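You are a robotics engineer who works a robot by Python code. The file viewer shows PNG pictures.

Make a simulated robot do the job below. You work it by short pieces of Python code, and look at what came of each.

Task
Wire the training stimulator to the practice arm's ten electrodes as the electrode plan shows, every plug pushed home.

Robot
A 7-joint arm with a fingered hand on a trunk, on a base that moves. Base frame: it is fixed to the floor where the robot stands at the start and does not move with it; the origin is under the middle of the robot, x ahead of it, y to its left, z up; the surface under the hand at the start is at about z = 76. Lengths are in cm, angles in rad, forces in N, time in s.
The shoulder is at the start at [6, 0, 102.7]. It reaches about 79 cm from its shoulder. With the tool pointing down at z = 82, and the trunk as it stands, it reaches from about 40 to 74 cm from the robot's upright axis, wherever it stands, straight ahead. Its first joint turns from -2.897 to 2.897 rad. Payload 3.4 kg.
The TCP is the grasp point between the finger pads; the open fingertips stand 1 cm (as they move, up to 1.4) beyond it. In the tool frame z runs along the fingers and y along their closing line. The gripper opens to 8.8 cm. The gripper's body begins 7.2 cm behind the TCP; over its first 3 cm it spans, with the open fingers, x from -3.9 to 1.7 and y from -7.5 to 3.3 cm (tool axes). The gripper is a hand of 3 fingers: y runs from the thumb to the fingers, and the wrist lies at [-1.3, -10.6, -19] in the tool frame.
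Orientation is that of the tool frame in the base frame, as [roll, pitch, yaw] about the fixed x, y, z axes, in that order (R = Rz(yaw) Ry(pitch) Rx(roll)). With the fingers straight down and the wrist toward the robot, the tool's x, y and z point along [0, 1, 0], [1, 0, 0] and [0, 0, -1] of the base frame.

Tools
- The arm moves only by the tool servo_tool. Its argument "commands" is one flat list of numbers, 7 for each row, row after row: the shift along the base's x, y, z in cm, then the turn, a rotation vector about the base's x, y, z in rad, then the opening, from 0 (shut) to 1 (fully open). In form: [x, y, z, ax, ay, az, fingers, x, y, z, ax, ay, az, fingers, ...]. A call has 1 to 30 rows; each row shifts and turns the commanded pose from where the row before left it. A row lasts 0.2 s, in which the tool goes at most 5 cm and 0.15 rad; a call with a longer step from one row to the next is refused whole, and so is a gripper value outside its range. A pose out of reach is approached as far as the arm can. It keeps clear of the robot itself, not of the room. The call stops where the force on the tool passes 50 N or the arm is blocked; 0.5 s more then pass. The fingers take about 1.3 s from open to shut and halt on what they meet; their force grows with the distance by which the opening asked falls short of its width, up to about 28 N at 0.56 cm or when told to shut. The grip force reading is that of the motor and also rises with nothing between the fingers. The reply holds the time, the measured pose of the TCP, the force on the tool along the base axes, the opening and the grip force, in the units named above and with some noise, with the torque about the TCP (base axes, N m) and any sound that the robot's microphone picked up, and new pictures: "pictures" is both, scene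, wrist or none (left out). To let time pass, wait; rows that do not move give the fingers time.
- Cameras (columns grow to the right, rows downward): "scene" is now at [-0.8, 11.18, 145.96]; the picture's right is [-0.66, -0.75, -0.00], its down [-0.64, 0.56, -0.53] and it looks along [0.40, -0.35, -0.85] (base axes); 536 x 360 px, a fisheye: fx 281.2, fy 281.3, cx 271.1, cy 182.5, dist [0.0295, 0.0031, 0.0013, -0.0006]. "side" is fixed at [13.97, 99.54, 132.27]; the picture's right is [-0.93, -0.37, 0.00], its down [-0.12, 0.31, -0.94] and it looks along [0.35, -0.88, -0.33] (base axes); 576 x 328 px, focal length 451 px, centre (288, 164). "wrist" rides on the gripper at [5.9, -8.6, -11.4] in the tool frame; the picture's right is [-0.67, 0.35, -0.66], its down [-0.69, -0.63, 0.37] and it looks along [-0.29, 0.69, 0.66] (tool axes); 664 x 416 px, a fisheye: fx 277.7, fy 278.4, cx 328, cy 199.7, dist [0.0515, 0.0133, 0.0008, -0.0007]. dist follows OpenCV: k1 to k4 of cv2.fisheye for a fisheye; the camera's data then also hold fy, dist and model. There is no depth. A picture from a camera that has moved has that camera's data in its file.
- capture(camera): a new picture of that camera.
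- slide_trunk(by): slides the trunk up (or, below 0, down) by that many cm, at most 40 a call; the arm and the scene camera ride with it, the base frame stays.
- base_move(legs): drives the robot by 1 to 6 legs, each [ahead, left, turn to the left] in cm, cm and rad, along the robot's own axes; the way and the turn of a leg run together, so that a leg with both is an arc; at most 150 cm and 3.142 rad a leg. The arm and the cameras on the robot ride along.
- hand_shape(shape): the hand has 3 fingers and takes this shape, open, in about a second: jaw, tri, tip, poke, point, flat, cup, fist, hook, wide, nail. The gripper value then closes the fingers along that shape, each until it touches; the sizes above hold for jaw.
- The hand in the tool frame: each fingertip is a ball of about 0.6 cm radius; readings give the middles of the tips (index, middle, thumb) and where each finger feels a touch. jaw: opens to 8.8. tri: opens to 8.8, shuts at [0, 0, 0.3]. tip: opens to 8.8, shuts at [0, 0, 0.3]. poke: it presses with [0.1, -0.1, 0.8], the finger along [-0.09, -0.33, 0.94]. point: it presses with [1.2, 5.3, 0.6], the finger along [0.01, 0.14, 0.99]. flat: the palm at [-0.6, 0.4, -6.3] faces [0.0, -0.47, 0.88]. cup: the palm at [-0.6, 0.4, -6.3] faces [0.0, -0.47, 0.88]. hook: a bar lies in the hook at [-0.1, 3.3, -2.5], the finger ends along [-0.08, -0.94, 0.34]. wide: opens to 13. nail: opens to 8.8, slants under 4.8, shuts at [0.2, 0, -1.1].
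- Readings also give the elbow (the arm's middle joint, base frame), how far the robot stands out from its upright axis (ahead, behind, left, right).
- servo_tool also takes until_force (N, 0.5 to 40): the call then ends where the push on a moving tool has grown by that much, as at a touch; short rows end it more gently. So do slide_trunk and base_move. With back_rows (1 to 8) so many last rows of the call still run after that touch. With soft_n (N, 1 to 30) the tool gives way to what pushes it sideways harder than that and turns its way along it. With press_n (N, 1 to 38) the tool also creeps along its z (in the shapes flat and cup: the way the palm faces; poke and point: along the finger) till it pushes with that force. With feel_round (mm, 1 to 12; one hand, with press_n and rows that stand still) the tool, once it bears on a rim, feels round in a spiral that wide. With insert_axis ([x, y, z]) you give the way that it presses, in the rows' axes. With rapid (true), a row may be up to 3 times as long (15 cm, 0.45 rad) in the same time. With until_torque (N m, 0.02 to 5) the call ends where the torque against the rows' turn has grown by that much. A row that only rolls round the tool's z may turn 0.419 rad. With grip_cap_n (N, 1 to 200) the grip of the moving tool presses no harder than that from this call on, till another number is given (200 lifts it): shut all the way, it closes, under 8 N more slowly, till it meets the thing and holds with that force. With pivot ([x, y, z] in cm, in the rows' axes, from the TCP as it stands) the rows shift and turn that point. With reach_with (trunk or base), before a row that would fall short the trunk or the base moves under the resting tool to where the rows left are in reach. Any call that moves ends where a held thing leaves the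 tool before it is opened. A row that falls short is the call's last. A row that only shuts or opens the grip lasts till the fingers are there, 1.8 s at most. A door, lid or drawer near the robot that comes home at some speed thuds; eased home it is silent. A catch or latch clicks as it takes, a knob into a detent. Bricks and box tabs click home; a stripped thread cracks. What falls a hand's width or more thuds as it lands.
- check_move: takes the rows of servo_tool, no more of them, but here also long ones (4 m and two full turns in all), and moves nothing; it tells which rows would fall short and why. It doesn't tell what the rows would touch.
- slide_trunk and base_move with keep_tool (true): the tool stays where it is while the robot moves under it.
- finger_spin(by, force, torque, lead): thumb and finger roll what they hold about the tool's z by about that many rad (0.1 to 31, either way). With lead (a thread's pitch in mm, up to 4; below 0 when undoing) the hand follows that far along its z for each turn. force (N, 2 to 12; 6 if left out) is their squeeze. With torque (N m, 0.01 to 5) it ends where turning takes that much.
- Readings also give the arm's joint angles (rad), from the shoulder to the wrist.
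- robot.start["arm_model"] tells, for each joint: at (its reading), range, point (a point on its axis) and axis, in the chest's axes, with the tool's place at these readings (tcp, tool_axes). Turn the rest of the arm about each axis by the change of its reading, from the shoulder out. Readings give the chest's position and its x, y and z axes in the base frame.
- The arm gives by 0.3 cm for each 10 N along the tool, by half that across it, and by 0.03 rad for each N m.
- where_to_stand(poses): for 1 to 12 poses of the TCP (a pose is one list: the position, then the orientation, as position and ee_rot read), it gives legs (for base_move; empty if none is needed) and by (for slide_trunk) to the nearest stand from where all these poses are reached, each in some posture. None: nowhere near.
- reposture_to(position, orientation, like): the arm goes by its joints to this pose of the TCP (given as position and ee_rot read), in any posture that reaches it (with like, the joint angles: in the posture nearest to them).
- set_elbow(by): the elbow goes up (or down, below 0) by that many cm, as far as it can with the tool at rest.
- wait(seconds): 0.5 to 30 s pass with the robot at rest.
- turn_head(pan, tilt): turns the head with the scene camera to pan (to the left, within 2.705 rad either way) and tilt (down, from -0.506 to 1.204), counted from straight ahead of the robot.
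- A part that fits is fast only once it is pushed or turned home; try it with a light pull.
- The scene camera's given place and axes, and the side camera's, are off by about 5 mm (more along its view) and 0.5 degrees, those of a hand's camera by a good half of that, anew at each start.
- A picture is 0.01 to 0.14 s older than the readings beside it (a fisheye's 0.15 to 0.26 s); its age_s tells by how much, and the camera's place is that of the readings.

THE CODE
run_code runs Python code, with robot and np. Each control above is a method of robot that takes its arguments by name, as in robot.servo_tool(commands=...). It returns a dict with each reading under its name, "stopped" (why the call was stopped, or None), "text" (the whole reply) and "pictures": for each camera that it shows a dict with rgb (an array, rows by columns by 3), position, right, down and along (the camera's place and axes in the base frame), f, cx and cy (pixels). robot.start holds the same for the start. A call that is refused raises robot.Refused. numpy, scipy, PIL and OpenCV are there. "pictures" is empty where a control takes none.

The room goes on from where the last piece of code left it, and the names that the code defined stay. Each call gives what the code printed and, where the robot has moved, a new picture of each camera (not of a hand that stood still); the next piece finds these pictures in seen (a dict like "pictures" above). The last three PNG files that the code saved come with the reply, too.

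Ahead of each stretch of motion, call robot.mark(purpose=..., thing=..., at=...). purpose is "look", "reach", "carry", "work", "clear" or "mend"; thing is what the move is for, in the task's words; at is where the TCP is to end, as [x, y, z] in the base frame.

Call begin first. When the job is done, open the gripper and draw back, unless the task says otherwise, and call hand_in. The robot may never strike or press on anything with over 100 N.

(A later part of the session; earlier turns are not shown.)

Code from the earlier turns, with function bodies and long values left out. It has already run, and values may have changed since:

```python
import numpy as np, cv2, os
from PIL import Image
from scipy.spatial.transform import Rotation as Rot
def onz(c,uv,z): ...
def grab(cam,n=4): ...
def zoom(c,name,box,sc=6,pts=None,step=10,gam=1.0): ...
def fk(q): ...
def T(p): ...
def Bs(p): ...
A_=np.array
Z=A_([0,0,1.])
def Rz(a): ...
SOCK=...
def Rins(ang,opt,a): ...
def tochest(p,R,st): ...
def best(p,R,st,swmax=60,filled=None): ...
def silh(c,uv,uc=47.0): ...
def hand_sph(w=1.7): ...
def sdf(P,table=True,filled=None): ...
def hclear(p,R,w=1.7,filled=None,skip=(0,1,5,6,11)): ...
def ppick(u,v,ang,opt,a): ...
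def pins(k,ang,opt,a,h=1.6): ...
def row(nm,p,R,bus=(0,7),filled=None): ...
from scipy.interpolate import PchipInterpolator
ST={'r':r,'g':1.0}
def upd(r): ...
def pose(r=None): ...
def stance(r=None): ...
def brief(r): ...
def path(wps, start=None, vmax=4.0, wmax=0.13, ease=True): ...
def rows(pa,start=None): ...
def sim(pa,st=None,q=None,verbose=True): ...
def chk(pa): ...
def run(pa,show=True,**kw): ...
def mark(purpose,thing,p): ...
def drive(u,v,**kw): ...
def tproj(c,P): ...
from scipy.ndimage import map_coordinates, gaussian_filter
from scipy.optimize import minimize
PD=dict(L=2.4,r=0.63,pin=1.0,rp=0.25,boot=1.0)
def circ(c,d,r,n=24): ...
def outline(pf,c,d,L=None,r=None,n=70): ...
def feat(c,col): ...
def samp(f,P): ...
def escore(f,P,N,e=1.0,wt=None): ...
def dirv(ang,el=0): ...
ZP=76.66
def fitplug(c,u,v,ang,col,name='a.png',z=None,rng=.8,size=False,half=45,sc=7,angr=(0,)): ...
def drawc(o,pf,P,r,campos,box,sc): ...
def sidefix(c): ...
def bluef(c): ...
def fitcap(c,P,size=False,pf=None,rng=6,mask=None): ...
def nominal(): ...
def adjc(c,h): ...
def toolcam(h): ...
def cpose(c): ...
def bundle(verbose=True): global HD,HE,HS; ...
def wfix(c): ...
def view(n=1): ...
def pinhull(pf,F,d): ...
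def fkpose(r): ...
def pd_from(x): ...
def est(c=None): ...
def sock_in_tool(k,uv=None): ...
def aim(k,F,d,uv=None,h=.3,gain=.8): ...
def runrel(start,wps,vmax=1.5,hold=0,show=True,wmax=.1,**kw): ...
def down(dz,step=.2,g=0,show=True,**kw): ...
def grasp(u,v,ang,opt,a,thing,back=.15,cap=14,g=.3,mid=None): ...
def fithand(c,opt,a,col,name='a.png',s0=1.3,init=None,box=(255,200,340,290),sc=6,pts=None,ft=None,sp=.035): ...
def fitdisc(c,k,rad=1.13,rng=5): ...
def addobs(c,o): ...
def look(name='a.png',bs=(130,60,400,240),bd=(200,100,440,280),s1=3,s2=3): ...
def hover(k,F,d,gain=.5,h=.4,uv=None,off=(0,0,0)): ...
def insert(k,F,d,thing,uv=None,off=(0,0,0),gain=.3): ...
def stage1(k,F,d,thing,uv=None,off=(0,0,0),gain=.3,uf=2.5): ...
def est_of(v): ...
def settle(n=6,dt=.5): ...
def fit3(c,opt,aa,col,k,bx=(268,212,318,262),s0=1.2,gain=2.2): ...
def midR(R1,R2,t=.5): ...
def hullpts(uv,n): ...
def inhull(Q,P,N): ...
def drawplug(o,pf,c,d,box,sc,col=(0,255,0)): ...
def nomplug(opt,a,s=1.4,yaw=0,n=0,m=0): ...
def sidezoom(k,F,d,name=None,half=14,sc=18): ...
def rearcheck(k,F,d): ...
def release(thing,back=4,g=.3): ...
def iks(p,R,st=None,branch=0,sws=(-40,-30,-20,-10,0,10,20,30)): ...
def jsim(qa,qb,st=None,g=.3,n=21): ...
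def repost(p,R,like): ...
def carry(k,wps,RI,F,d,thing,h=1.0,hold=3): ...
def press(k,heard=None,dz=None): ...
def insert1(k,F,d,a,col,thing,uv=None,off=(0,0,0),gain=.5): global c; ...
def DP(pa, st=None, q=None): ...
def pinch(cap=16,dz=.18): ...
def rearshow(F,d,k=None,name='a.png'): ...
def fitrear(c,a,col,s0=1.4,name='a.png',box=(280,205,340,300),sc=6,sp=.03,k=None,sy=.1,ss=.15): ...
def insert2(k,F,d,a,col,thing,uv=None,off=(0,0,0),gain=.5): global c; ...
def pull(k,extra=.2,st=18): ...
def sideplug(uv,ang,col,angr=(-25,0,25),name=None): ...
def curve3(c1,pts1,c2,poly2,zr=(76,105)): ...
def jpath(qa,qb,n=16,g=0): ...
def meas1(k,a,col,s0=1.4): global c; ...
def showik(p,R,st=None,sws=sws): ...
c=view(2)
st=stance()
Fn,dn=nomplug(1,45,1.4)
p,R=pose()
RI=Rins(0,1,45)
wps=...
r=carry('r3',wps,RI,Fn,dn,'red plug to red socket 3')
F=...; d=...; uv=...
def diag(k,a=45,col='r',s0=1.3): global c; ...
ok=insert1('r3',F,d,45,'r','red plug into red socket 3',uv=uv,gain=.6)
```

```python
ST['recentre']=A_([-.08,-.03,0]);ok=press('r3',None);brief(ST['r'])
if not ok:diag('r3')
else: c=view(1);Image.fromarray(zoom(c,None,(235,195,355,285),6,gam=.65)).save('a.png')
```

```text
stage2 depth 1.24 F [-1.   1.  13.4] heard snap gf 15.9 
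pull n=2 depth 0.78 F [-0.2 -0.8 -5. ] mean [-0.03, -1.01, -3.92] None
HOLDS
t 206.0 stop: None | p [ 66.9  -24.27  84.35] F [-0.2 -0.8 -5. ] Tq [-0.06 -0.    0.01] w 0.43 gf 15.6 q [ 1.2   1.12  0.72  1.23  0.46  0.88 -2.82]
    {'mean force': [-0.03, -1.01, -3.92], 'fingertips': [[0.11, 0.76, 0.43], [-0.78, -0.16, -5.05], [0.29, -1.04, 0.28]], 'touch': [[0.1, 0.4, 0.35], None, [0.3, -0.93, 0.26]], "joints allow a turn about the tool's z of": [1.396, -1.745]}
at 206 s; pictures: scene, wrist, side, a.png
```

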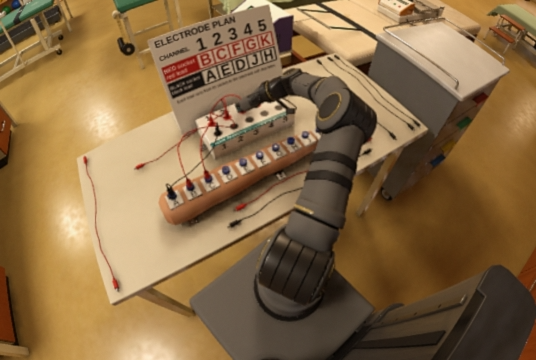

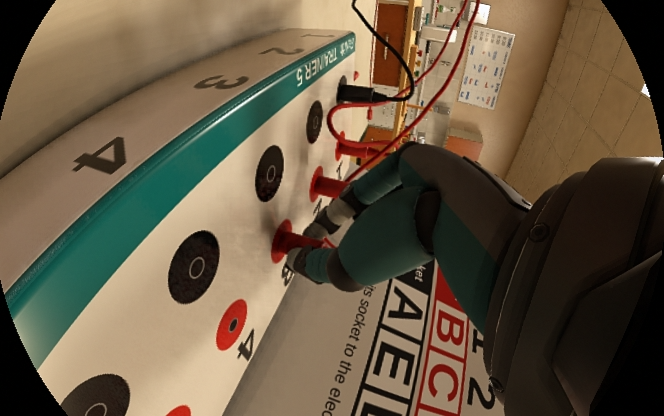

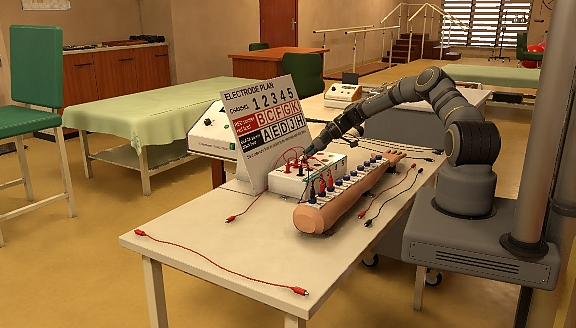

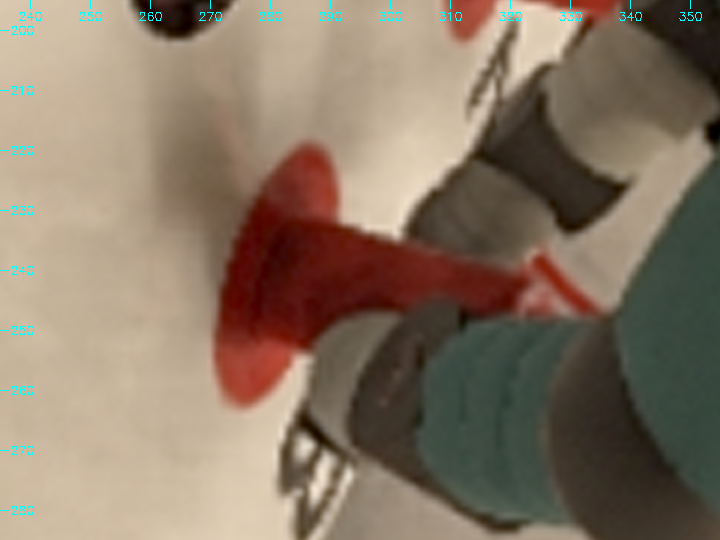

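```python
pl=sideplug((230,219),75,'r',name='a.png')
Cs=adjc(grab('scene',3),HS);print(T(onz(Cs,(138,166),ZP)))
for a in (30,35,40,45):
    pP,RP=ppick(*pl,1,a);print(a,hclear(pP,RP),best(pP,RP,stance()))
pP,RP=ppick(*pl,1,40);showik(pP,RP)
for h in (-30,-15,0,15,30):
    pI,RI=pins('F',h,1,40);print('F',h,hclear(pI,RI),best(pI,RI,stance()))
```

```text
plug [69.16 12.96] ang 95.1 [] score 0.66
[69.488 13.64  76.66 ]
30 (np.float64(1.9), 10) (np.float64(1.0465332237400953), array([ 0.003,  1.013,  0.   ,  1.38 ,  1.551,  0.358, -1.15 ]))
35 (np.float64(1.7), 10) (np.float64(1.0187213367319088), array([ 0.101,  1.041,  0.099,  1.372,  1.57 ,  0.391, -1.208]))
40 (np.float64(1.5), 10) (np.float64(0.9144859241050078), array([-0.009,  1.071, -0.097,  1.359,  1.756,  0.576, -1.214]))
45 (np.float64(1.2), 10) (np.float64(0.7552867020922619), array([ 0.018,  1.106, -0.094,  1.339,  1.801,  0.659, -1.22 ]))
  b 0 sw -60 [-0.58  1.42 -1.02  1.36  2.33  1.06 -0.88] m 0.54
  b 0 sw -45 [-0.47  1.28 -0.8   1.36  2.17  0.94 -0.99] m 0.69
  b 0 sw -30 [-0.32  1.17 -0.56  1.36  2.02  0.81 -1.09] m 0.84
  b 0 sw -15 [-0.14  1.09 -0.29  1.36  1.87  0.67 -1.17] m 0.97
  b 0 sw 0 [ 0.06  1.07  0.    1.36  1.7   0.53 -1.23] m 0.99
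  b 0 sw 15 [ 0.26  1.09  0.29  1.36  1.49  0.38 -1.24] m 0.97
  b 0 sw 30 [ 0.44  1.17  0.56  1.36  1.16  0.23 -1.11] m 0.89
  b 0 sw 45 [ 0.58  1.28  0.8   1.36  0.3   0.12 -0.47] m 0.78
  b 0 sw 60 [ 0.69  1.42  1.02  1.36 -0.91  0.17  0.54] m 0.64
  b 1 sw -60 [-0.58  1.42 -1.02  1.36 -0.82 -1.06  2.26] m 0.64
  b 1 sw -45 [-0.47  1.28 -0.8   1.36 -0.97 -0.94  2.15] m 0.78
  b 1 sw -30 [-0.32  1.17 -0.56  1.36 -1.12 -0.81  2.05] m 0.89
  b 1 sw -15 [-0.14  1.09 -0.29  1.36 -1.28 -0.67  1.97] m 0.97
  b 1 sw 0 [ 0.06  1.07  0.    1.36 -1.44 -0.53  1.91] m 0.99
  b 1 sw 15 [ 0.26  1.09  0.29  1.36 -1.65 -0.38  1.9 ] m 0.97
  b 1 sw 30 [ 0.44  1.17  0.56  1.36 -1.98 -0.23  2.03] m 0.88
  b 1 sw 60 [ 0.69  1.42  1.02  1.36  2.23 -0.17 -2.6 ] m 0.40
F -30 (np.float64(1.8), 5) (np.float64(-0.019601860326449838), array([-0.537,  1.061, -1.399,  2.585,  2.292,  1.659,  2.928]))
F -15 (np.float64(1.7), 5) (np.float64(0.13358648351659141), array([-0.324,  1.079, -1.358,  2.432,  2.07 ,  1.858,  2.748]))
F 0 (np.float64(1.7), 5) (np.float64(0.3152440190249646), array([ 0.035,  0.716, -1.057,  2.25 ,  1.604,  1.632,  2.528]))
F 15 (np.float64(1.7), 5) (np.float64(0.5119262744010205), array([ 0.554,  0.559, -0.508,  2.054, -1.945, -1.472, -0.612]))
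F 30 (np.float64(1.9), 5) (np.float64(0.5564981525591799), array([ 0.98 ,  0.611,  0.   ,  1.85 , -2.306, -1.449, -0.528]))
at 206 s; pictures: a.png
```

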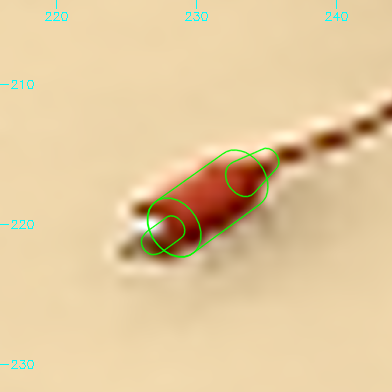

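```python
for a in (35,40):
  for h in (-120,-105,-90,-75):
    pI,RI=pins('F',h,1,a);b=best(pI,RI,stance());print('F a',a,'h',h,hclear(pI,RI),round(b[0],2),b[1])
pI,RI=pins('F',-100,1,40);showik(pI,RI)
```

```text
F a 35 h -120 (np.float64(-1.2), 17) 0.41 [-1.105  1.134 -1.25   2.153 -0.108  0.53   0.569]
F a 35 h -105 (np.float64(2.2), 5) 0.21 [-1.224  1.103 -1.29   2.352 -0.293  0.217  0.64 ]
F a 35 h -90 (np.float64(2.2), 5) 0.04 [-1.259  0.994 -1.303  2.53  -2.503  0.182  2.667]
F a 35 h -75 (np.float64(2.2), 5) -0.1 [-1.168  0.803 -1.305  2.669 -2.953  0.547  2.797]
F a 40 h -120 (np.float64(-1.0), 17) 0.38 [-1.117  1.112 -1.296  2.188  0.021  0.477  0.464]
F a 40 h -105 (np.float64(2.2), 5) 0.19 [-1.226  1.086 -1.343  2.376  0.114  0.167  0.241]
F a 40 h -90 (np.float64(2.2), 5) 0.03 [-1.274  1.066 -1.387  2.54   2.775  0.185 -2.577]
F a 40 h -75 (np.float64(2.2), 5) -0.1 [-1.225  1.052 -1.421  2.662  2.812  0.567 -2.818]
  b 0 sw -60 [-1.25  1.08 -1.36  2.43  0.48  0.06 -0.18] m 0.13
  b 0 sw -45 [-1.17  0.83 -1.27  2.43 -1.35  0.21  1.53] m 0.13
  b 0 sw -30 [-1.02  0.59 -1.11  2.43 -1.56  0.43  1.61] m 0.13
  b 0 sw -15 [-0.69  0.38 -0.77  2.43 -1.68  0.66  1.59] m 0.13
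  b 0 sw 0 [ 0.06  0.28  0.    2.43 -1.78  0.88  1.54] m 0.13
  b 0 sw 15 [ 0.82  0.38  0.77  2.43 -1.87  1.1   1.47] m 0.13
  b 0 sw 30 [ 1.15  0.59  1.11  2.43 -1.98  1.31  1.39] m 0.13
  b 0 sw 45 [ 1.3   0.83  1.27  2.43 -2.09  1.51  1.29] m 0.13
  b 0 sw 60 [ 1.38  1.08  1.36  2.43 -2.23  1.7   1.16] m 0.13
  b 1 sw -45 [-1.17  0.83 -1.27  2.43  1.79 -0.21 -1.61] m 0.13
  b 1 sw -30 [-1.02  0.59 -1.11  2.43  1.58 -0.43 -1.53] m 0.13
  b 1 sw -15 [-0.69  0.38 -0.77  2.43  1.46 -0.66 -1.55] m 0.13
  b 1 sw 0 [ 0.06  0.28  0.    2.43  1.37 -0.88 -1.6 ] m 0.13
  b 1 sw 15 [ 0.82  0.38  0.77  2.43  1.27 -1.1  -1.67] m 0.13
  b 1 sw 30 [ 1.15  0.59  1.11  2.43  1.17 -1.31 -1.75] m 0.13
  b 1 sw 45 [ 1.3   0.83  1.27  2.43  1.05 -1.51 -1.85] m 0.13
  b 1 sw 60 [ 1.38  1.08  1.36  2.43  0.91 -1.7  -1.98] m 0.13
at 206 s; pictures: none, as the robot has not moved
```

```python
pl=(69.3,13.2,92);a=40;pP,RP=ppick(*pl,1,a);pH=pP+Z*4.5-dirv(pl[2])*4
p,R=pose()
def mk():
    wps=[(p-R[:,2]*4.5+Z*1.0,R,.3),(p-R[:,2]*8+Z*8,midR(R,RP,.1),.3),(A_([61,-6,98.]),midR(R,RP,.6),.3),(pH+Z*6,RP,.3),(pH,RP,.3)]
    pa=path(wps);return pa+pa[-1:]*3
pa=mk();q=sim(pa);t=chk(pa)
if t.startswith('every'):
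    release('red plug in red socket 3');pa=mk()
    mark('reach','other plug of the red lead in socket 3',pP);r=run(pa)
    c=view(2);pl=fitplug(c,*pl,'r',angr=(-20,-10,0,10),rng=1.2)
```

```text
n=25 margin 0.20 dq 0.17 hand 1.5 (row 0) forearm 7.3 wristR 39 sw 18..38 qend [ 0.53  1.02  0.57  1.46  1.04  0.24 -0.95]
  check: every row is in reach
released w 2.88 None None
t 213.1 stop: None | p [69.48  9.26 81.51] F [ 0.2 -0.3  0. ] Tq [0.01 0.02 0.02] w 2.89 gf 0.0 q [ 0.57  1.05  0.64  1.45  0.89  0.21 -0.84]
    {'mean force': [-0.28, -0.1, -0.15], 'fingertips': [[-0.06, 1.96, 0.25], [-0.68, -0.34, -3.89], [0.0, -1.99, 0.17]], "joints allow a turn about the tool's z of": [1.571, -1.222]}
plug [69.18 12.97] ang 89.0 [] score 0.57
at 213 s; pictures: scene, wrist, side, a.png
```

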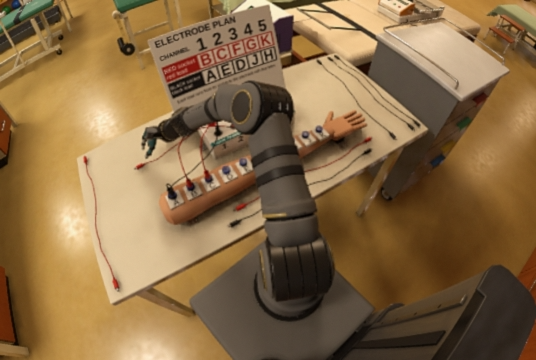

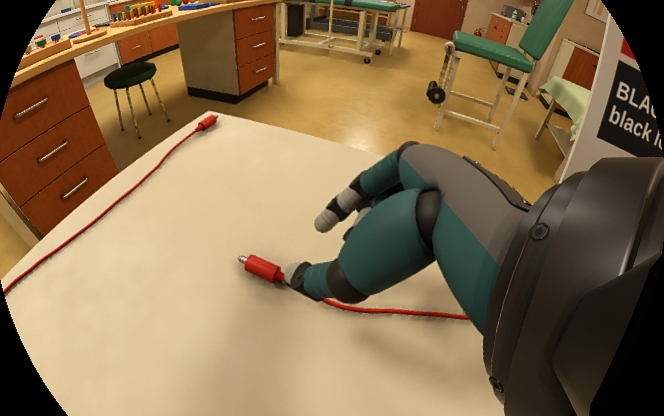

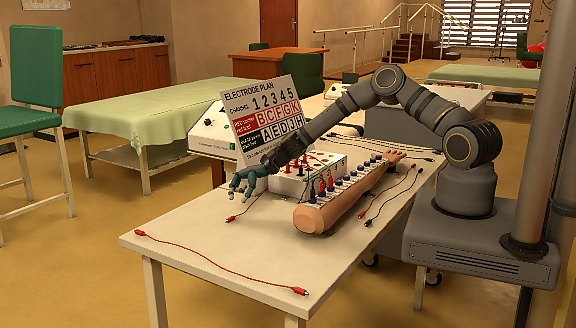

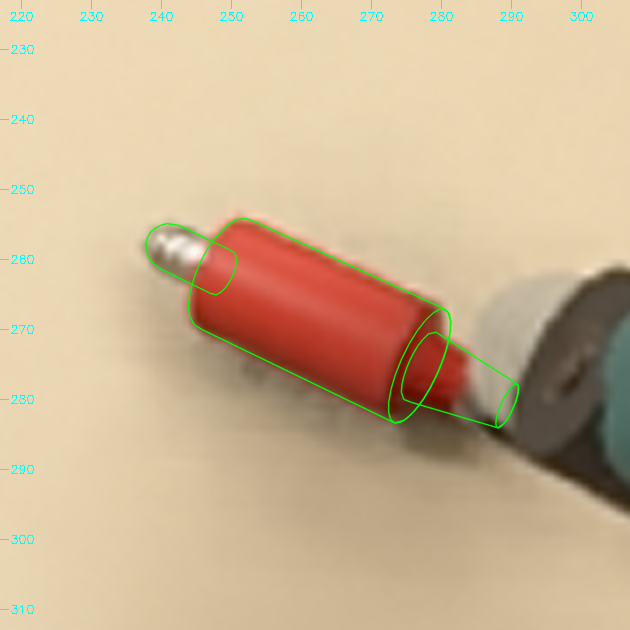

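```python
r=grasp(*pl,1,40,'other plug of the red lead in socket 3')
r=pinch(dz=.22)
c=view(2);F,d=fithand(c,1,40,'r',s0=1.4,name='a.png',box=(235,195,355,285))
```

```text
t 216.0 stop: stopped in row 5: the force on the tool changed by as much as was asked; the commanded pose now lies on the row's line, as far along as the tool got | p [69.17 12.65 76.97] F [-0.2  0.2  0. ] Tq [ 0.03  0.02 -0.01] w 2.32 gf 13.7 q [ 0.6   1.25  0.81  1.44  0.87 -0.   -0.95]
    {'fingertips': [[0.12, 1.01, 0.08], [-0.72, -0.27, -4.2], [0.11, -1.05, -0.08]], 'touch': [[0.13, 0.67, 0.11], None, [-0.05, -0.61, 0.2]], "joints allow a turn about the tool's z of": [0.175, -1.222], 'stopped in row 5': "the force on the tool changed by as much as was asked; the commanded pose now lies on the row's line, as far along as the tool got"}
t 217.3 stop: None | p [69.13 12.68 76.85] F [-0.5 -0.5  2.8] Tq [-0.01 -0.03  0.03] w 1.5 gf 15.0 q [ 0.6   1.26  0.81  1.43  0.86 -0.01 -0.96]
    {'fingertips': [[0.17, 1.09, 0.23], [-0.71, -0.22, -4.93], [0.19, -1.06, 0.1]], 'touch': [[-0.01, 0.82, 0.29], None, [0.12, -0.55, 0.24]], "joints allow a turn about the tool's z of": [0.175, -1.222]}
inhand pitch 40.2 yaw -3.5 s 1.48 n -0.16 m 0.01 tip [ 1.93 -0.1   1.85] score 57
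at 217 s; pictures: scene, wrist, side, a.png
```

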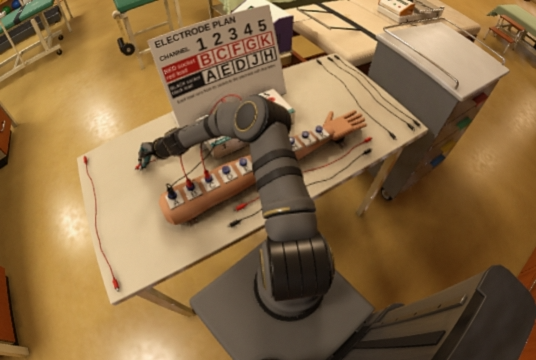

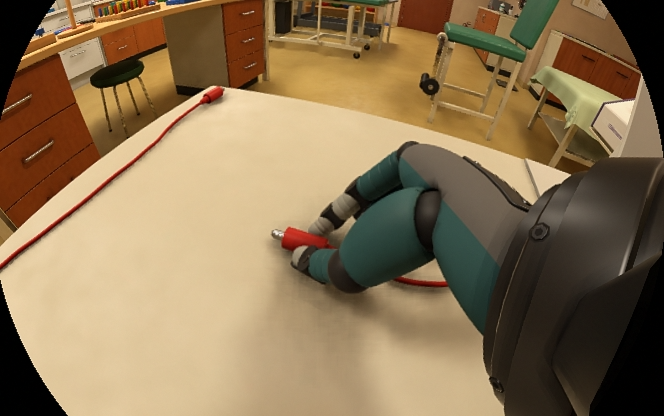

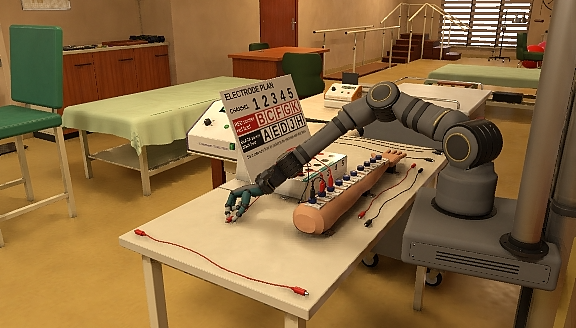

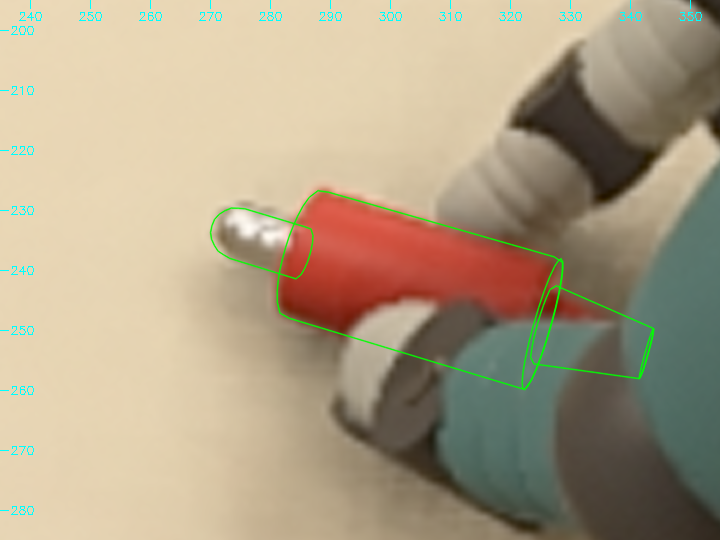

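```python
qa=A_(ST['r']['joint angles']);Fn,dn=nomplug(1,40,1.45)
for h,s in ((20,0),(20,15),(30,10)):
    RI=Rins(h,1,40);pI=SOCK['F']+Z*1-RI@(Fn+dn*PD['pin'])
    qb=iks(pI+Z*10,RI,sws=(s,))[1,0];print(h,s,qb.round(2),iks(pI,RI,sws=(s,))[1,0].round(2),hclear(pI-2*Z,RI));print(jsim(qa,qb,n=11,g=0).round(1))
```

```text
20 0 [ 1.    0.25  0.    1.94 -2.22 -1.54 -0.25] [ 1.    0.49  0.    1.99 -2.2  -1.37 -0.48] (np.float64(1.6), 5)
[[ 69.3  12.6  76.8   1.3   3. ]
 [ 71.8   4.   76.8   2.6   4.5]
 [ 74.2  -4.3  79.6  -1.    5.1]
 [ 75.9 -11.   84.5   0.1   5.5]
 [ 76.4 -15.3  90.3   2.    8. ]
 [ 75.3 -17.5  95.5   4.   11.3]
 [ 72.6 -17.9  99.2   8.6  12.9]
 [ 68.4 -17.7 100.8  10.4  15. ]
 [ 62.7 -17.6 100.7  10.9  17.5]
 [ 55.5 -18.1  99.5  13.   20.6]
 [ 47.  -19.4  98.3  13.6  24.1]]
20 15 [ 1.73  0.35  0.82  1.94 -2.41 -1.39 -0.11] [ 1.46  0.55  0.52  1.99 -2.4  -1.22 -0.34] (np.float64(1.6), 5)
[[ 69.3  12.6  76.8   1.3   3. ]
 [ 72.7   3.6  79.1   2.8   5.8]
 [ 75.4  -5.1  83.5  -0.5   6.1]
 [ 76.8 -12.3  89.5   1.3   8.4]
 [ 76.5 -17.3  96.1   3.9  12. ]
 [ 74.8 -19.8 101.9   7.7  14.7]
 [ 71.6 -20.1 105.8  12.1  16.2]
 [ 67.4 -19.2 107.   13.9  17.9]
 [ 62.  -18.2 105.6  13.7  19.8]
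 [ 55.2 -18.1 102.2  14.5  21.9]
 [ 47.  -19.4  98.3  13.6  24.1]]
30 10 [ 1.38  0.39  0.47  1.8  -2.43 -1.57 -0.21] [ 1.25  0.59  0.32  1.85 -2.44 -1.39 -0.4 ] (np.float64(1.6), 5)
[[ 69.3  12.6  76.8   1.3   3. ]
 [ 72.7   3.5  78.1   2.8   5.2]
 [ 75.8  -5.1  82.   -1.3   5.3]
 [ 77.6 -12.   88.   -0.    6.5]
 [ 77.8 -16.4  94.6   2.2   9.5]
 [ 76.4 -18.2 100.4   5.7  13.3]
 [ 73.4 -18.1 104.1   9.9  14.7]
 [ 68.9 -17.1 105.2  13.2  16.4]
 [ 63.1 -16.5 103.8  12.7  18.4]
 [ 55.8 -17.2 101.1  13.3  20.7]
 [ 47.  -19.4  98.3  13.6  23.4]]
at 217 s; pictures: none, as the robot has not moved
```

```python
from scipy.optimize import least_squares
def fkT(q,st=None):
    st=st or stance();Rb=Rz(np.radians(st[2]))[0];p,R,_,_=fk(q);return Rb@p+A_([st[0],st[1],st[3]]),Rb@R
def wpath(qa,qb,pts,ss,g=0,n=14,st=None,start=None,gs=None):
    # pts: TCP waypoints (first = start); ss: share of the joint change done at each of them
    pts=A_(pts,float);tt=np.r_[0,np.cumsum(np.maximum(np.linalg.norm(np.diff(pts,axis=0),axis=1)/4,np.diff(ss)*np.abs(qb-qa).max()/.25))]
    fp=PchipInterpolator(tt,pts);fs=PchipInterpolator(tt,ss);out=[];x=qa[:4].copy();Q=[]
    p0,R0=start or pose();pf,Rf=fkT(qa,st);e=p0-pf;eR=Rot.from_matrix(R0@Rf.T).as_rotvec()
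    for t in np.linspace(0,tt[-1],n+1)[1:]:
        s=float(fs(t));ql=qa*(1-s)+qb*s;P=fp(t)
        o=least_squares(lambda x:np.r_[fkT(np.r_[x,ql[4:]],st)[0]+e*(1-s)-P,(x-ql[:4])*.3],x);x=o.x;q=np.r_[x,ql[4:]];Q.append(q)
        out.append((P,Rot.from_rotvec(eR*(1-s)).as_matrix()@fkT(q,st)[1],g))
    return out,A_(Q)
p,R=pose();RI=Rins(20,1,40);pI=SOCK['F']+Z*1-RI@(Fn+dn*PD['pin']);qb=iks(pI+Z*10,RI,sws=(15,))[1,0]
wp,Q=wpath(qa,qb,[p,p+A_([-.5,-1,6]),(66,8,93),(61,-3,105),(54,-14,106),pI+Z*10],[0,.05,.25,.55,.85,1])
print(Q.round(2));wp[-1]=(wp[-1][0],RI,0)
pa=path([(p+Z*.3,R,0)]+wp+[(pI+Z*5,RI,0),(pI,RI,0)]);pa+=pa[-1:]*3
q=sim(pa);chk(pa);print(DP(pa));print([np.round((Rr@dn),2).tolist() for _,Rr,_ in wp])
```

```text
[[ 0.66  1.14  0.87  1.55  0.76 -0.05 -0.93]
 [ 0.74  1.02  0.94  1.68  0.58 -0.13 -0.88]
 [ 0.84  0.88  1.01  1.84  0.3  -0.24 -0.81]
 [ 0.95  0.75  1.08  1.99  0.02 -0.36 -0.74]
 [ 1.09  0.6   1.14  2.11 -0.23 -0.47 -0.67]
 [ 1.34  0.58  1.29  2.21 -0.48 -0.58 -0.61]
 [ 1.56  0.75  1.4   2.27 -0.73 -0.68 -0.54]
 [ 1.68  0.77  1.38  2.3  -1.   -0.79 -0.48]
 [ 1.78  0.73  1.32  2.28 -1.28 -0.92 -0.4 ]
 [ 1.86  0.66  1.26  2.21 -1.57 -1.04 -0.33]
 [ 1.94  0.6   1.22  2.12 -1.84 -1.15 -0.26]
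 [ 2.    0.52  1.21  2.04 -2.06 -1.24 -0.2 ]
 [ 1.73  0.11  0.86  1.98 -2.25 -1.32 -0.16]
 [ 1.73  0.35  0.82  1.93 -2.41 -1.39 -0.11]]
  n=32 margin 0.27 dq 0.57 hand 3.6 (row 28) forearm 4.0 wristR 30 sw 18..84 qend [ 1.58  0.59  0.66  1.99 -2.48 -1.17 -0.28]
  check: every row is in reach
(np.float64(0.27), array([ 0.24,  0.7 , -0.88,  1.99, -1.85, -1.73, -0.65]))
[[-0.03, 1.0, -0.07], [-0.07, 0.98, -0.2], [-0.08, 0.92, -0.4], [-0.03, 0.82, -0.57], [0.06, 0.72, -0.69], [0.16, 0.69, -0.71], [0.24, 0.77, -0.59], [0.3, 0.75, -0.59], [0.35, 0.68, -0.65], [0.37, 0.58, -0.73], [0.36, 0.45, -0.82], [0.32, 0.3, -0.9], [0.1, -0.16, -0.98], [0.0, -0.0, -1.0]]
at 217 s; pictures: scene, wrist, side
```

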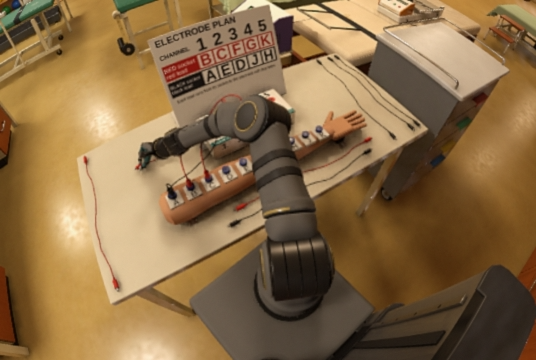

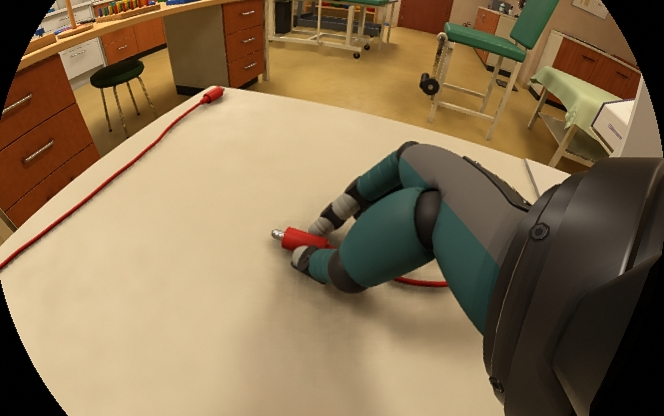

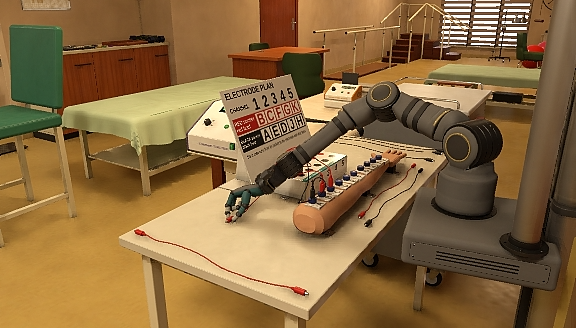

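```python
w=[wp[i] for i in (0,2,4,6,9)]
pa=path([(p+Z*.3,R,0)]+w+[(pI+Z*11+A_([1,1,0]),midR(w[-1][1],RI,.85),0),(pI+Z*5,RI,0),(pI,RI,0)]);pa+=pa[-1:]*3
q=sim(pa);t=chk(pa);print(DP(pa))
if t.startswith('every'):
    mark('carry','red plug to electrode F',pI-Z*2);r=run(pa);settle();F,d,uv=meas1('F',40,'r',1.45)
```

```text
n=28 margin 0.25 dq 0.84 hand 3.6 (row 24) forearm 4.1 wristR 30 sw 22..92 qend [ 1.63  0.61  0.71  1.99 -2.51 -1.16 -0.26]
  check: every row is in reach
(np.float64(0.28), array([ 0.29,  0.67, -0.82,  1.99, -1.89, -1.69, -0.64]))
t 223.0 stop: None | p [ 46.91 -19.41  88.34] F [ 0.7 -0.3 -0.6] Tq [ 0.01 -0.01 -0.01] w 1.01 gf 7.1 q [ 2.11  1.74  1.63  1.98 -0.75  1.23 -2.32]
    {'mean force': [0.45, -0.18, -0.17], 'fingertips': [[0.09, 0.97, 0.36], [-0.71, -0.22, -4.93], [0.09, -1.04, 0.2]], 'touch': [[0.03, 0.7, 0.31], None, [0.03, -0.63, 0.17]], "joints allow a turn about the tool's z of": [0.873, -1.571]}
settled after 1 [0.09 0.97 0.36] [ 0.09 -1.04  0.2 ]
socket (array([2.64, 5.38]), np.float64(0.3))
inhand pitch 39.7 yaw -0.9 s 1.51 n -0.20 m -0.00 tip [ 1.86 -0.05  2.  ] score 57
sock px pred [256.3 223.9] seen [259.4 228.3] shift [ 0.2  -0.02  0.25]
tip-socket [0.07 0.01 0.75] lean deg 0.8
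at 224 s; pictures: scene, wrist, side, b.png
```

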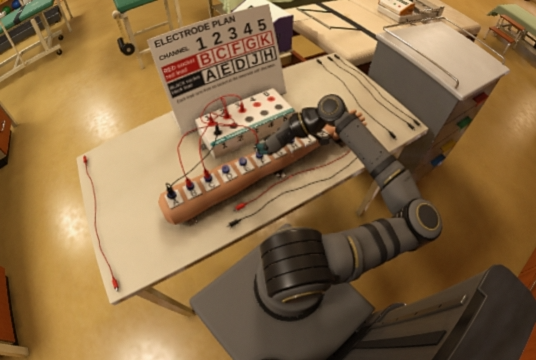

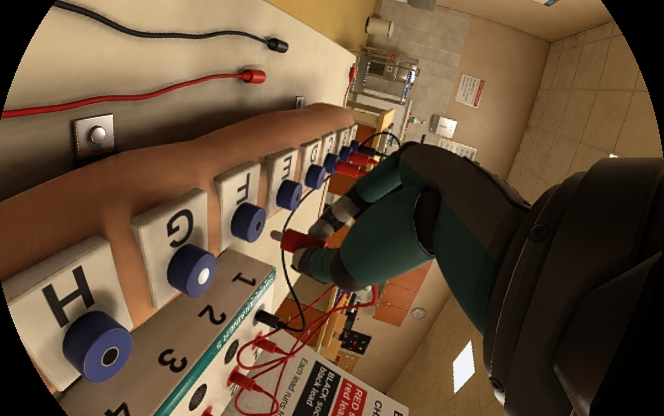

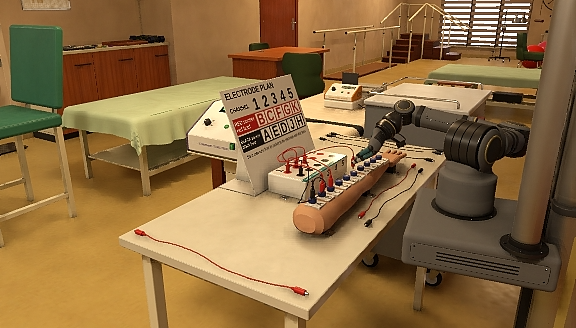

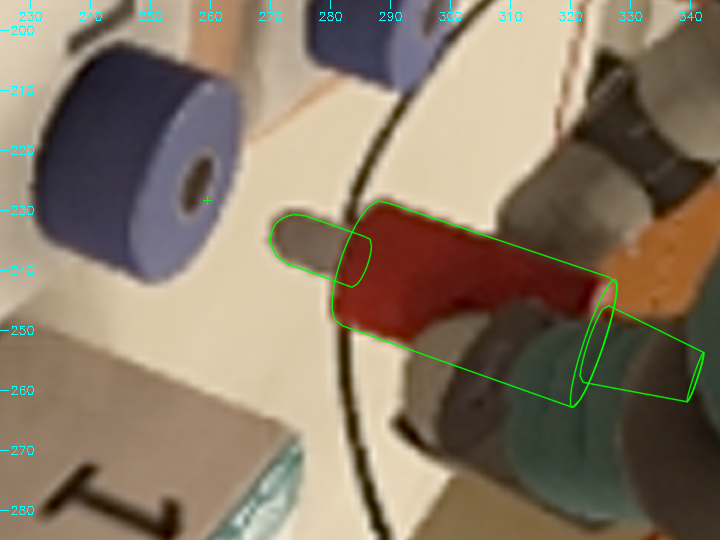

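```python
def fithole(c,k,rng=6):
    im=np.asarray(c['rgb'],float);f0=np.clip((im[...,2]-(im[...,0]+im[...,1])/2)/(im.mean(-1)+20)*4,-.2,1);f0=1-f0
    P=tproj(c,circ(SOCK[k],Z,.3,32));tg=np.roll(P,-1,0)-np.roll(P,1,0);N=np.stack([tg[:,1],-tg[:,0]],1);N/=np.linalg.norm(N,axis=1)[:,None];N*=np.sign(((P-P.mean(0))*N).sum())
    f1=gaussian_filter(f0,.7);x=min([A_([a,b],float) for a in range(-rng,rng+1) for b in range(-rng,rng+1)],key=lambda x:-escore(f1,P+x,N,1.5))
    o=minimize(lambda x:-escore(f1,P+x,N,1.3),x,method='Nelder-Mead',options=dict(initial_simplex=np.vstack([x,x+.7*np.eye(2)]),xatol=1e-2,fatol=1e-5))
    return tproj(c,SOCK[k])[0]+o.x,o.x.round(1),round(-o.fun,2)
def meas1(k,a,col,s0=1.4):
    global c
    c=view(3);o=fitdisc(c,k,1.25) if k[0] in 'rb' else fithole(c,k);print('socket',o[1:])
    F,d=fithand(c,1,a,col,s0=s0,name='b.png',box=(225,195,345,285),pts=[o[0]]);_=aim(k,F,d,uv=o[0]);return F,d,o[0]
F,d,uv=meas1('F',40,'r',1.5)
```

```text
socket (array([0.7, 2.6]), np.float64(0.56))
inhand pitch 39.9 yaw -0.8 s 1.51 n -0.19 m -0.01 tip [ 1.85 -0.05  2.  ] score 58
sock px pred [256.3 223.9] seen [257.4 225.5] shift [ 0.08 -0.01  0.09]
tip-socket [ 0.21 -0.01  0.91] lean deg 0.8
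at 224 s; pictures: b.png
```

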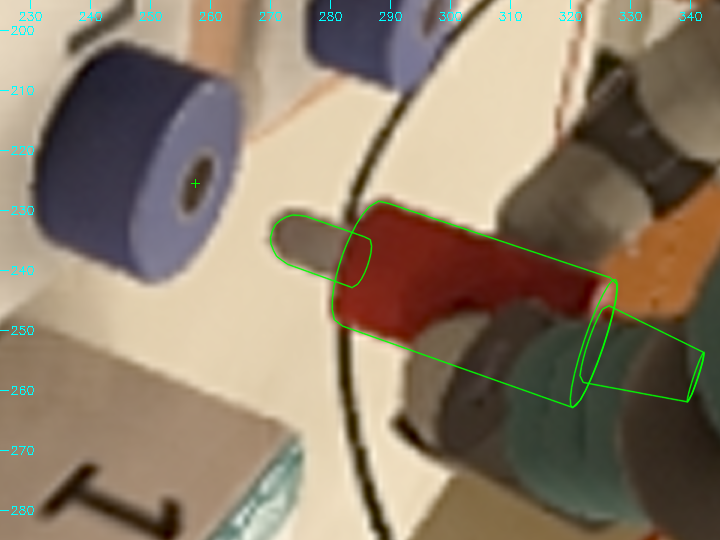

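```python
def diag(k,a=45,col='r',s0=1.3):
    global c
    c=view(2);uv=None
    if k[0] in 'rb': uv=fitdisc(c,k,1.25,rng=7)[0]
    F2,d2=fithand(c,1,a,col,s0=s0,name='b.png',box=(235,195,355,285),pts=[uv] if uv is not None else tproj(c,[SOCK[k]]))
    S,p,R=sock_in_tool(k,uv);print('dir world',(R@d2).round(3),'front',(p+R@F2-S).round(2),'tip',(p+R@(F2+d2*PD['pin'])-S).round(2))
    ft=A_(ST['r']['fingertips']);print('pinch mid - S',(p+R@((ft[0]+ft[2])/2)-S).round(2),'index',(p+R@ft[0]-S).round(2),'thumb',(p+R@ft[2]-S).round(2));return F2,d2,S
ok=insert1('F',F,d,40,'r','red plug into electrode F',uv=uv,gain=.6);brief(ST['r'])
if not ok:diag('F',40,'r',1.5)
```

```text
sock px pred [256.3 223.9] seen [257.4 225.5] shift [ 0.08 -0.01  0.09]
tip-socket [ 0.21 -0.01  0.91] lean deg 0.8
stage1 depth 0.18 F [ 0.6 -0.8  0.1] None stopped xy err [ 0.07 -0.06] tip shift [[0.0, 0.0, 0.0], [0.0, 0.0, 0.0]]
inhand pitch 41.5 yaw 1.8 s 1.46 n -0.16 m 0.01 tip [1.79 0.07 2.  ] score 53
change of lean 3.1
t 225.4 stop: stopped in row 6: the force on the tool changed by as much as was asked; the commanded pose now lies on the row's line, as far along as the tool got | p [ 46.93 -19.49  87.27] F [ 0.6 -0.8  0.1] Tq [-0.03  0.05  0.02] w 1.09 gf 10.3 q [ 2.11  1.75  1.6   1.97 -0.76  1.23 -2.33]
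    {'fingertips': [[0.09, 0.97, 0.36], [-0.71, -0.22, -4.93], [0.09, -1.04, 0.2]], 'touch': [[0.12, 0.71, 0.36], None, [0.06, -0.57, 0.19]], "joints allow a turn about the tool's z of": [0.873, -1.571], 'stopped in row 6': "the force on the tool changed by as much as was asked; the commanded pose now lies on the row's line, as far along as the tool got"}
inhand pitch 41.6 yaw 2.2 s 1.47 n -0.18 m 0.00 tip [1.78 0.09 2.02] score 53
dir world [ 0.017  0.057 -0.998] front [0.16 0.03 0.9 ] tip [ 0.18  0.09 -0.05]
pinch mid - S [-0.02 -0.15  2.36] index [-0.31  0.82  2.32] thumb [ 0.27 -1.11  2.4 ]
at 225 s; pictures: scene, wrist, side, a.png, b.png
```

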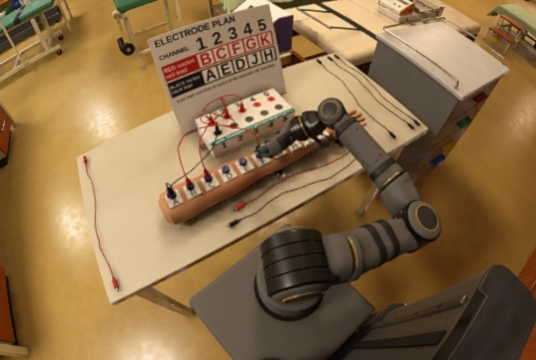

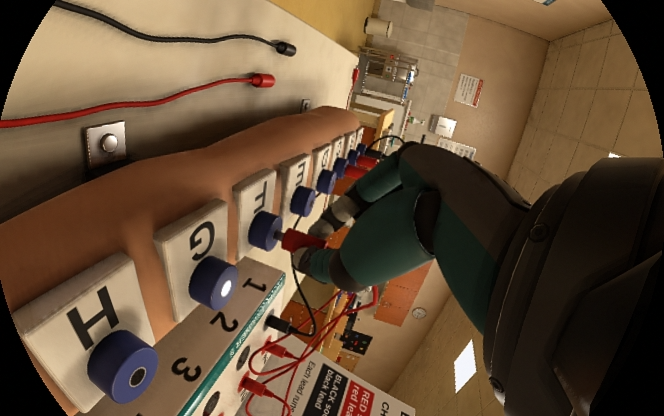

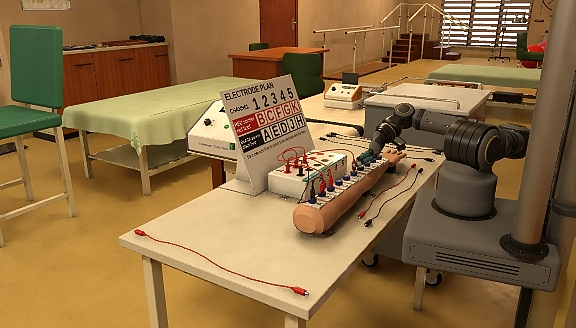

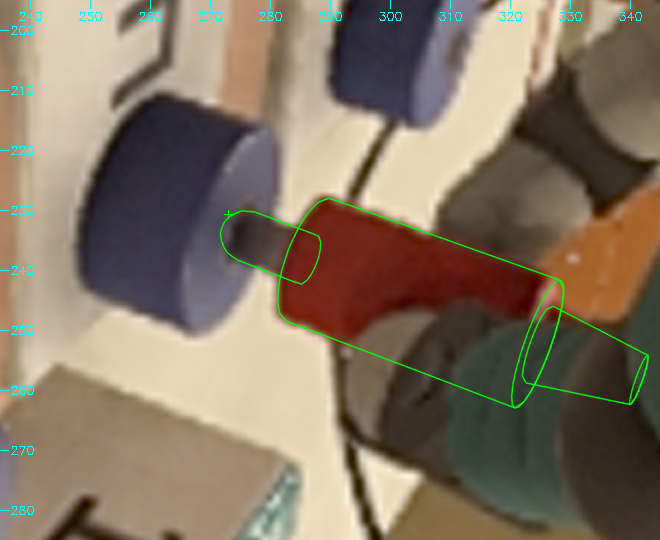

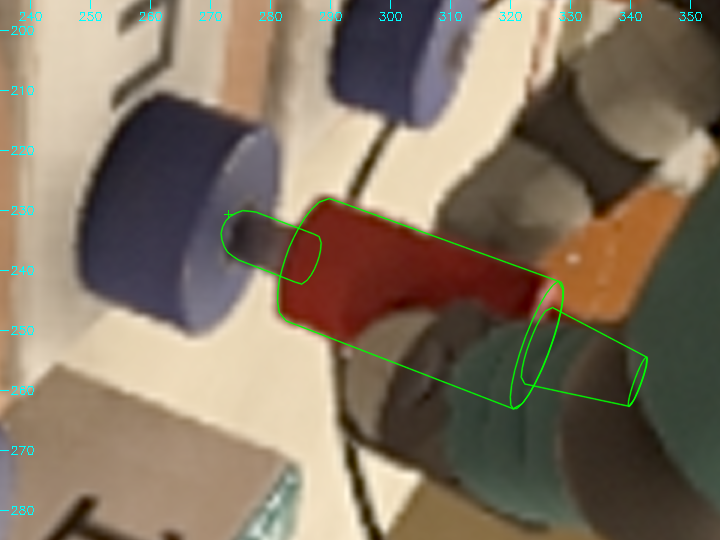

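```python
ST['recentre']=A_([.02,.13,0]);ok=press('F',None);brief(ST['r'])
if not ok:diag('F',40,'r',1.4)
else: c=view(1);Image.fromarray(zoom(c,None,(235,195,355,285),6,gam=.65)).save('a.png')
```

```text
stage2 depth 0.86 F [-0.8  0.1  5. ] heard None gf 16.1 stopped
t 227.6 stop: stopped in row 8: the force on the tool changed by as much as was asked; the commanded pose now lies on the row's line, as far along as the tool got | p [ 46.62 -19.52  86.58] F [-0.8  0.1  5. ] Tq [ 0.05 -0.03 -0.02] w 0.93 gf 16.1 q [ 2.12  1.76  1.58  1.98 -0.77  1.22 -2.35]
    {'fingertips': [[-0.01, 0.96, 0.29], [-0.71, -0.22, -4.93], [-0.18, -0.92, 0.23]], 'touch': [[-0.09, 0.75, 0.28], None, [-0.2, -0.56, 0.17]], "joints allow a turn about the tool's z of": [0.873, -1.571], 'stopped in row 8': "the force on the tool changed by as much as was asked; the commanded pose now lies on the row's line, as far along as the tool got"}
inhand pitch 40.9 yaw -4.2 s 1.18 n -0.15 m -0.01 tip [ 1.41 -0.11  1.77] score 40
dir world [ 0.044 -0.05  -0.998] front [-0.02 -0.04  0.64] tip [ 0.02 -0.09 -0.31]
pinch mid - S [-0.21 -0.05  1.81] index [-0.55  0.82  1.74] thumb [ 0.14 -0.93  1.88]
at 228 s; pictures: scene, wrist, side, b.png
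```

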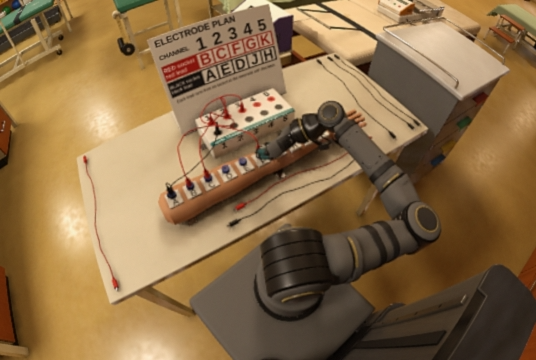

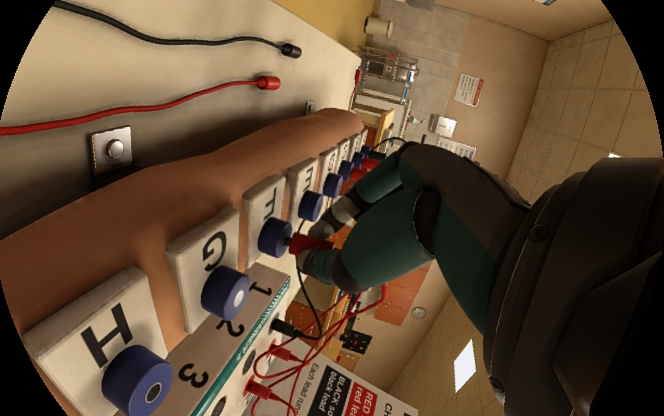

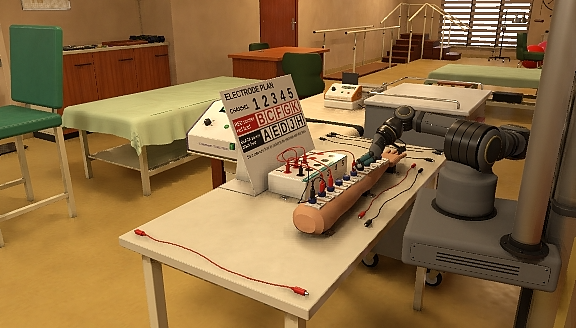

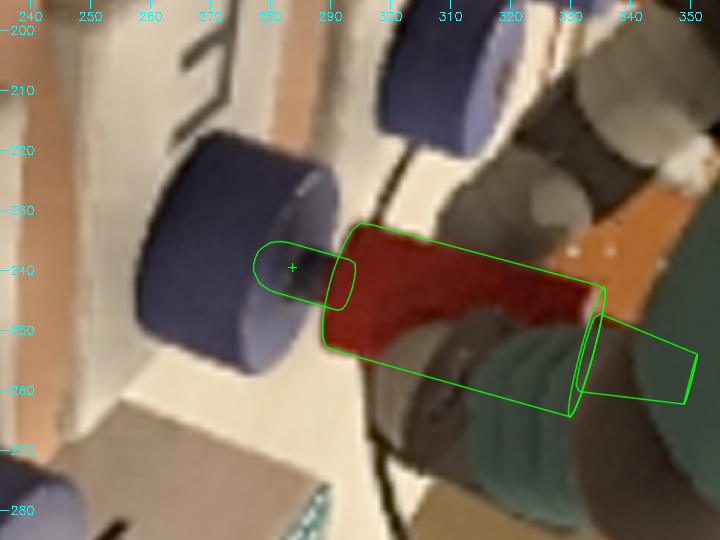

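```python
def press2(k,rc,dz=1.4,cap=22,uf=14,ro=(0,0,0)):
    mark('work','plug into '+k,est()[0]-Z*.6);n=int(np.ceil(dz/.2));rc=Bs(A_(rc,float));ro=Bs(A_(ro,float));cm=(list(rc/2)+list(ro/2)+[0])*2
    for i in range(n): cm+=[0,0,-dz/n,0,0,0,0]
    z1=est()[0][2];r=upd(robot.servo_tool(commands=cm,until_force=uf,grip_cap_n=cap));heard=r.get('heard')
    print('press2 moved %.2f'%(z1-est()[0][2]),'F',T(r['wrist_force']).round(1),'heard',heard,'gf',r['grasp_force'],'stopped' if r['stopped'] else '')
    return pull(k) if heard else False
ok=press2('F',(.17,-.07,0));brief(ST['r'])
if not ok:diag('F',40,'r',1.2)
else: c=view(1);Image.fromarray(zoom(c,None,(235,195,355,285),6,gam=.65)).save('a.png')
```

```text
press2 moved 0.35 F [-4.3 -0.7  3.9] heard None gf 22.3 stopped
t 229.8 stop: stopped in row 8: the force on the tool changed by as much as was asked; the commanded pose now lies on the row's line, as far along as the tool got | p [ 46.84 -19.54  86.35] F [-4.3 -0.7  3.9] Tq [ 0.1   0.04 -0.01] w 0.84 gf 22.3 q [ 2.12  1.76  1.58  1.97 -0.77  1.22 -2.35]
    {'fingertips': [[0.12, 1.02, 0.36], [-0.71, -0.22, -4.93], [-0.52, -0.85, 0.13]], 'touch': [[0.1, 0.65, 0.38], None, [-0.52, -0.48, 0.12]], "joints allow a turn about the tool's z of": [0.873, -1.571], 'stopped in row 8': "the force on the tool changed by as much as was asked; the commanded pose now lies on the row's line, as far along as the tool got"}
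inhand pitch 40.5 yaw -4.3 s 1.00 n -0.17 m -0.01 tip [ 1.17 -0.04  1.64] score 39
dir world [ 0.034 -0.051 -0.998] front [0.2  0.13 0.6 ] tip [ 0.23  0.08 -0.35]
pinch mid - S [0.01 0.1  1.59] index [-0.42  0.94  1.29] thumb [ 0.44 -0.75  1.9 ]
at 230 s; pictures: scene, wrist, side, b.png
```

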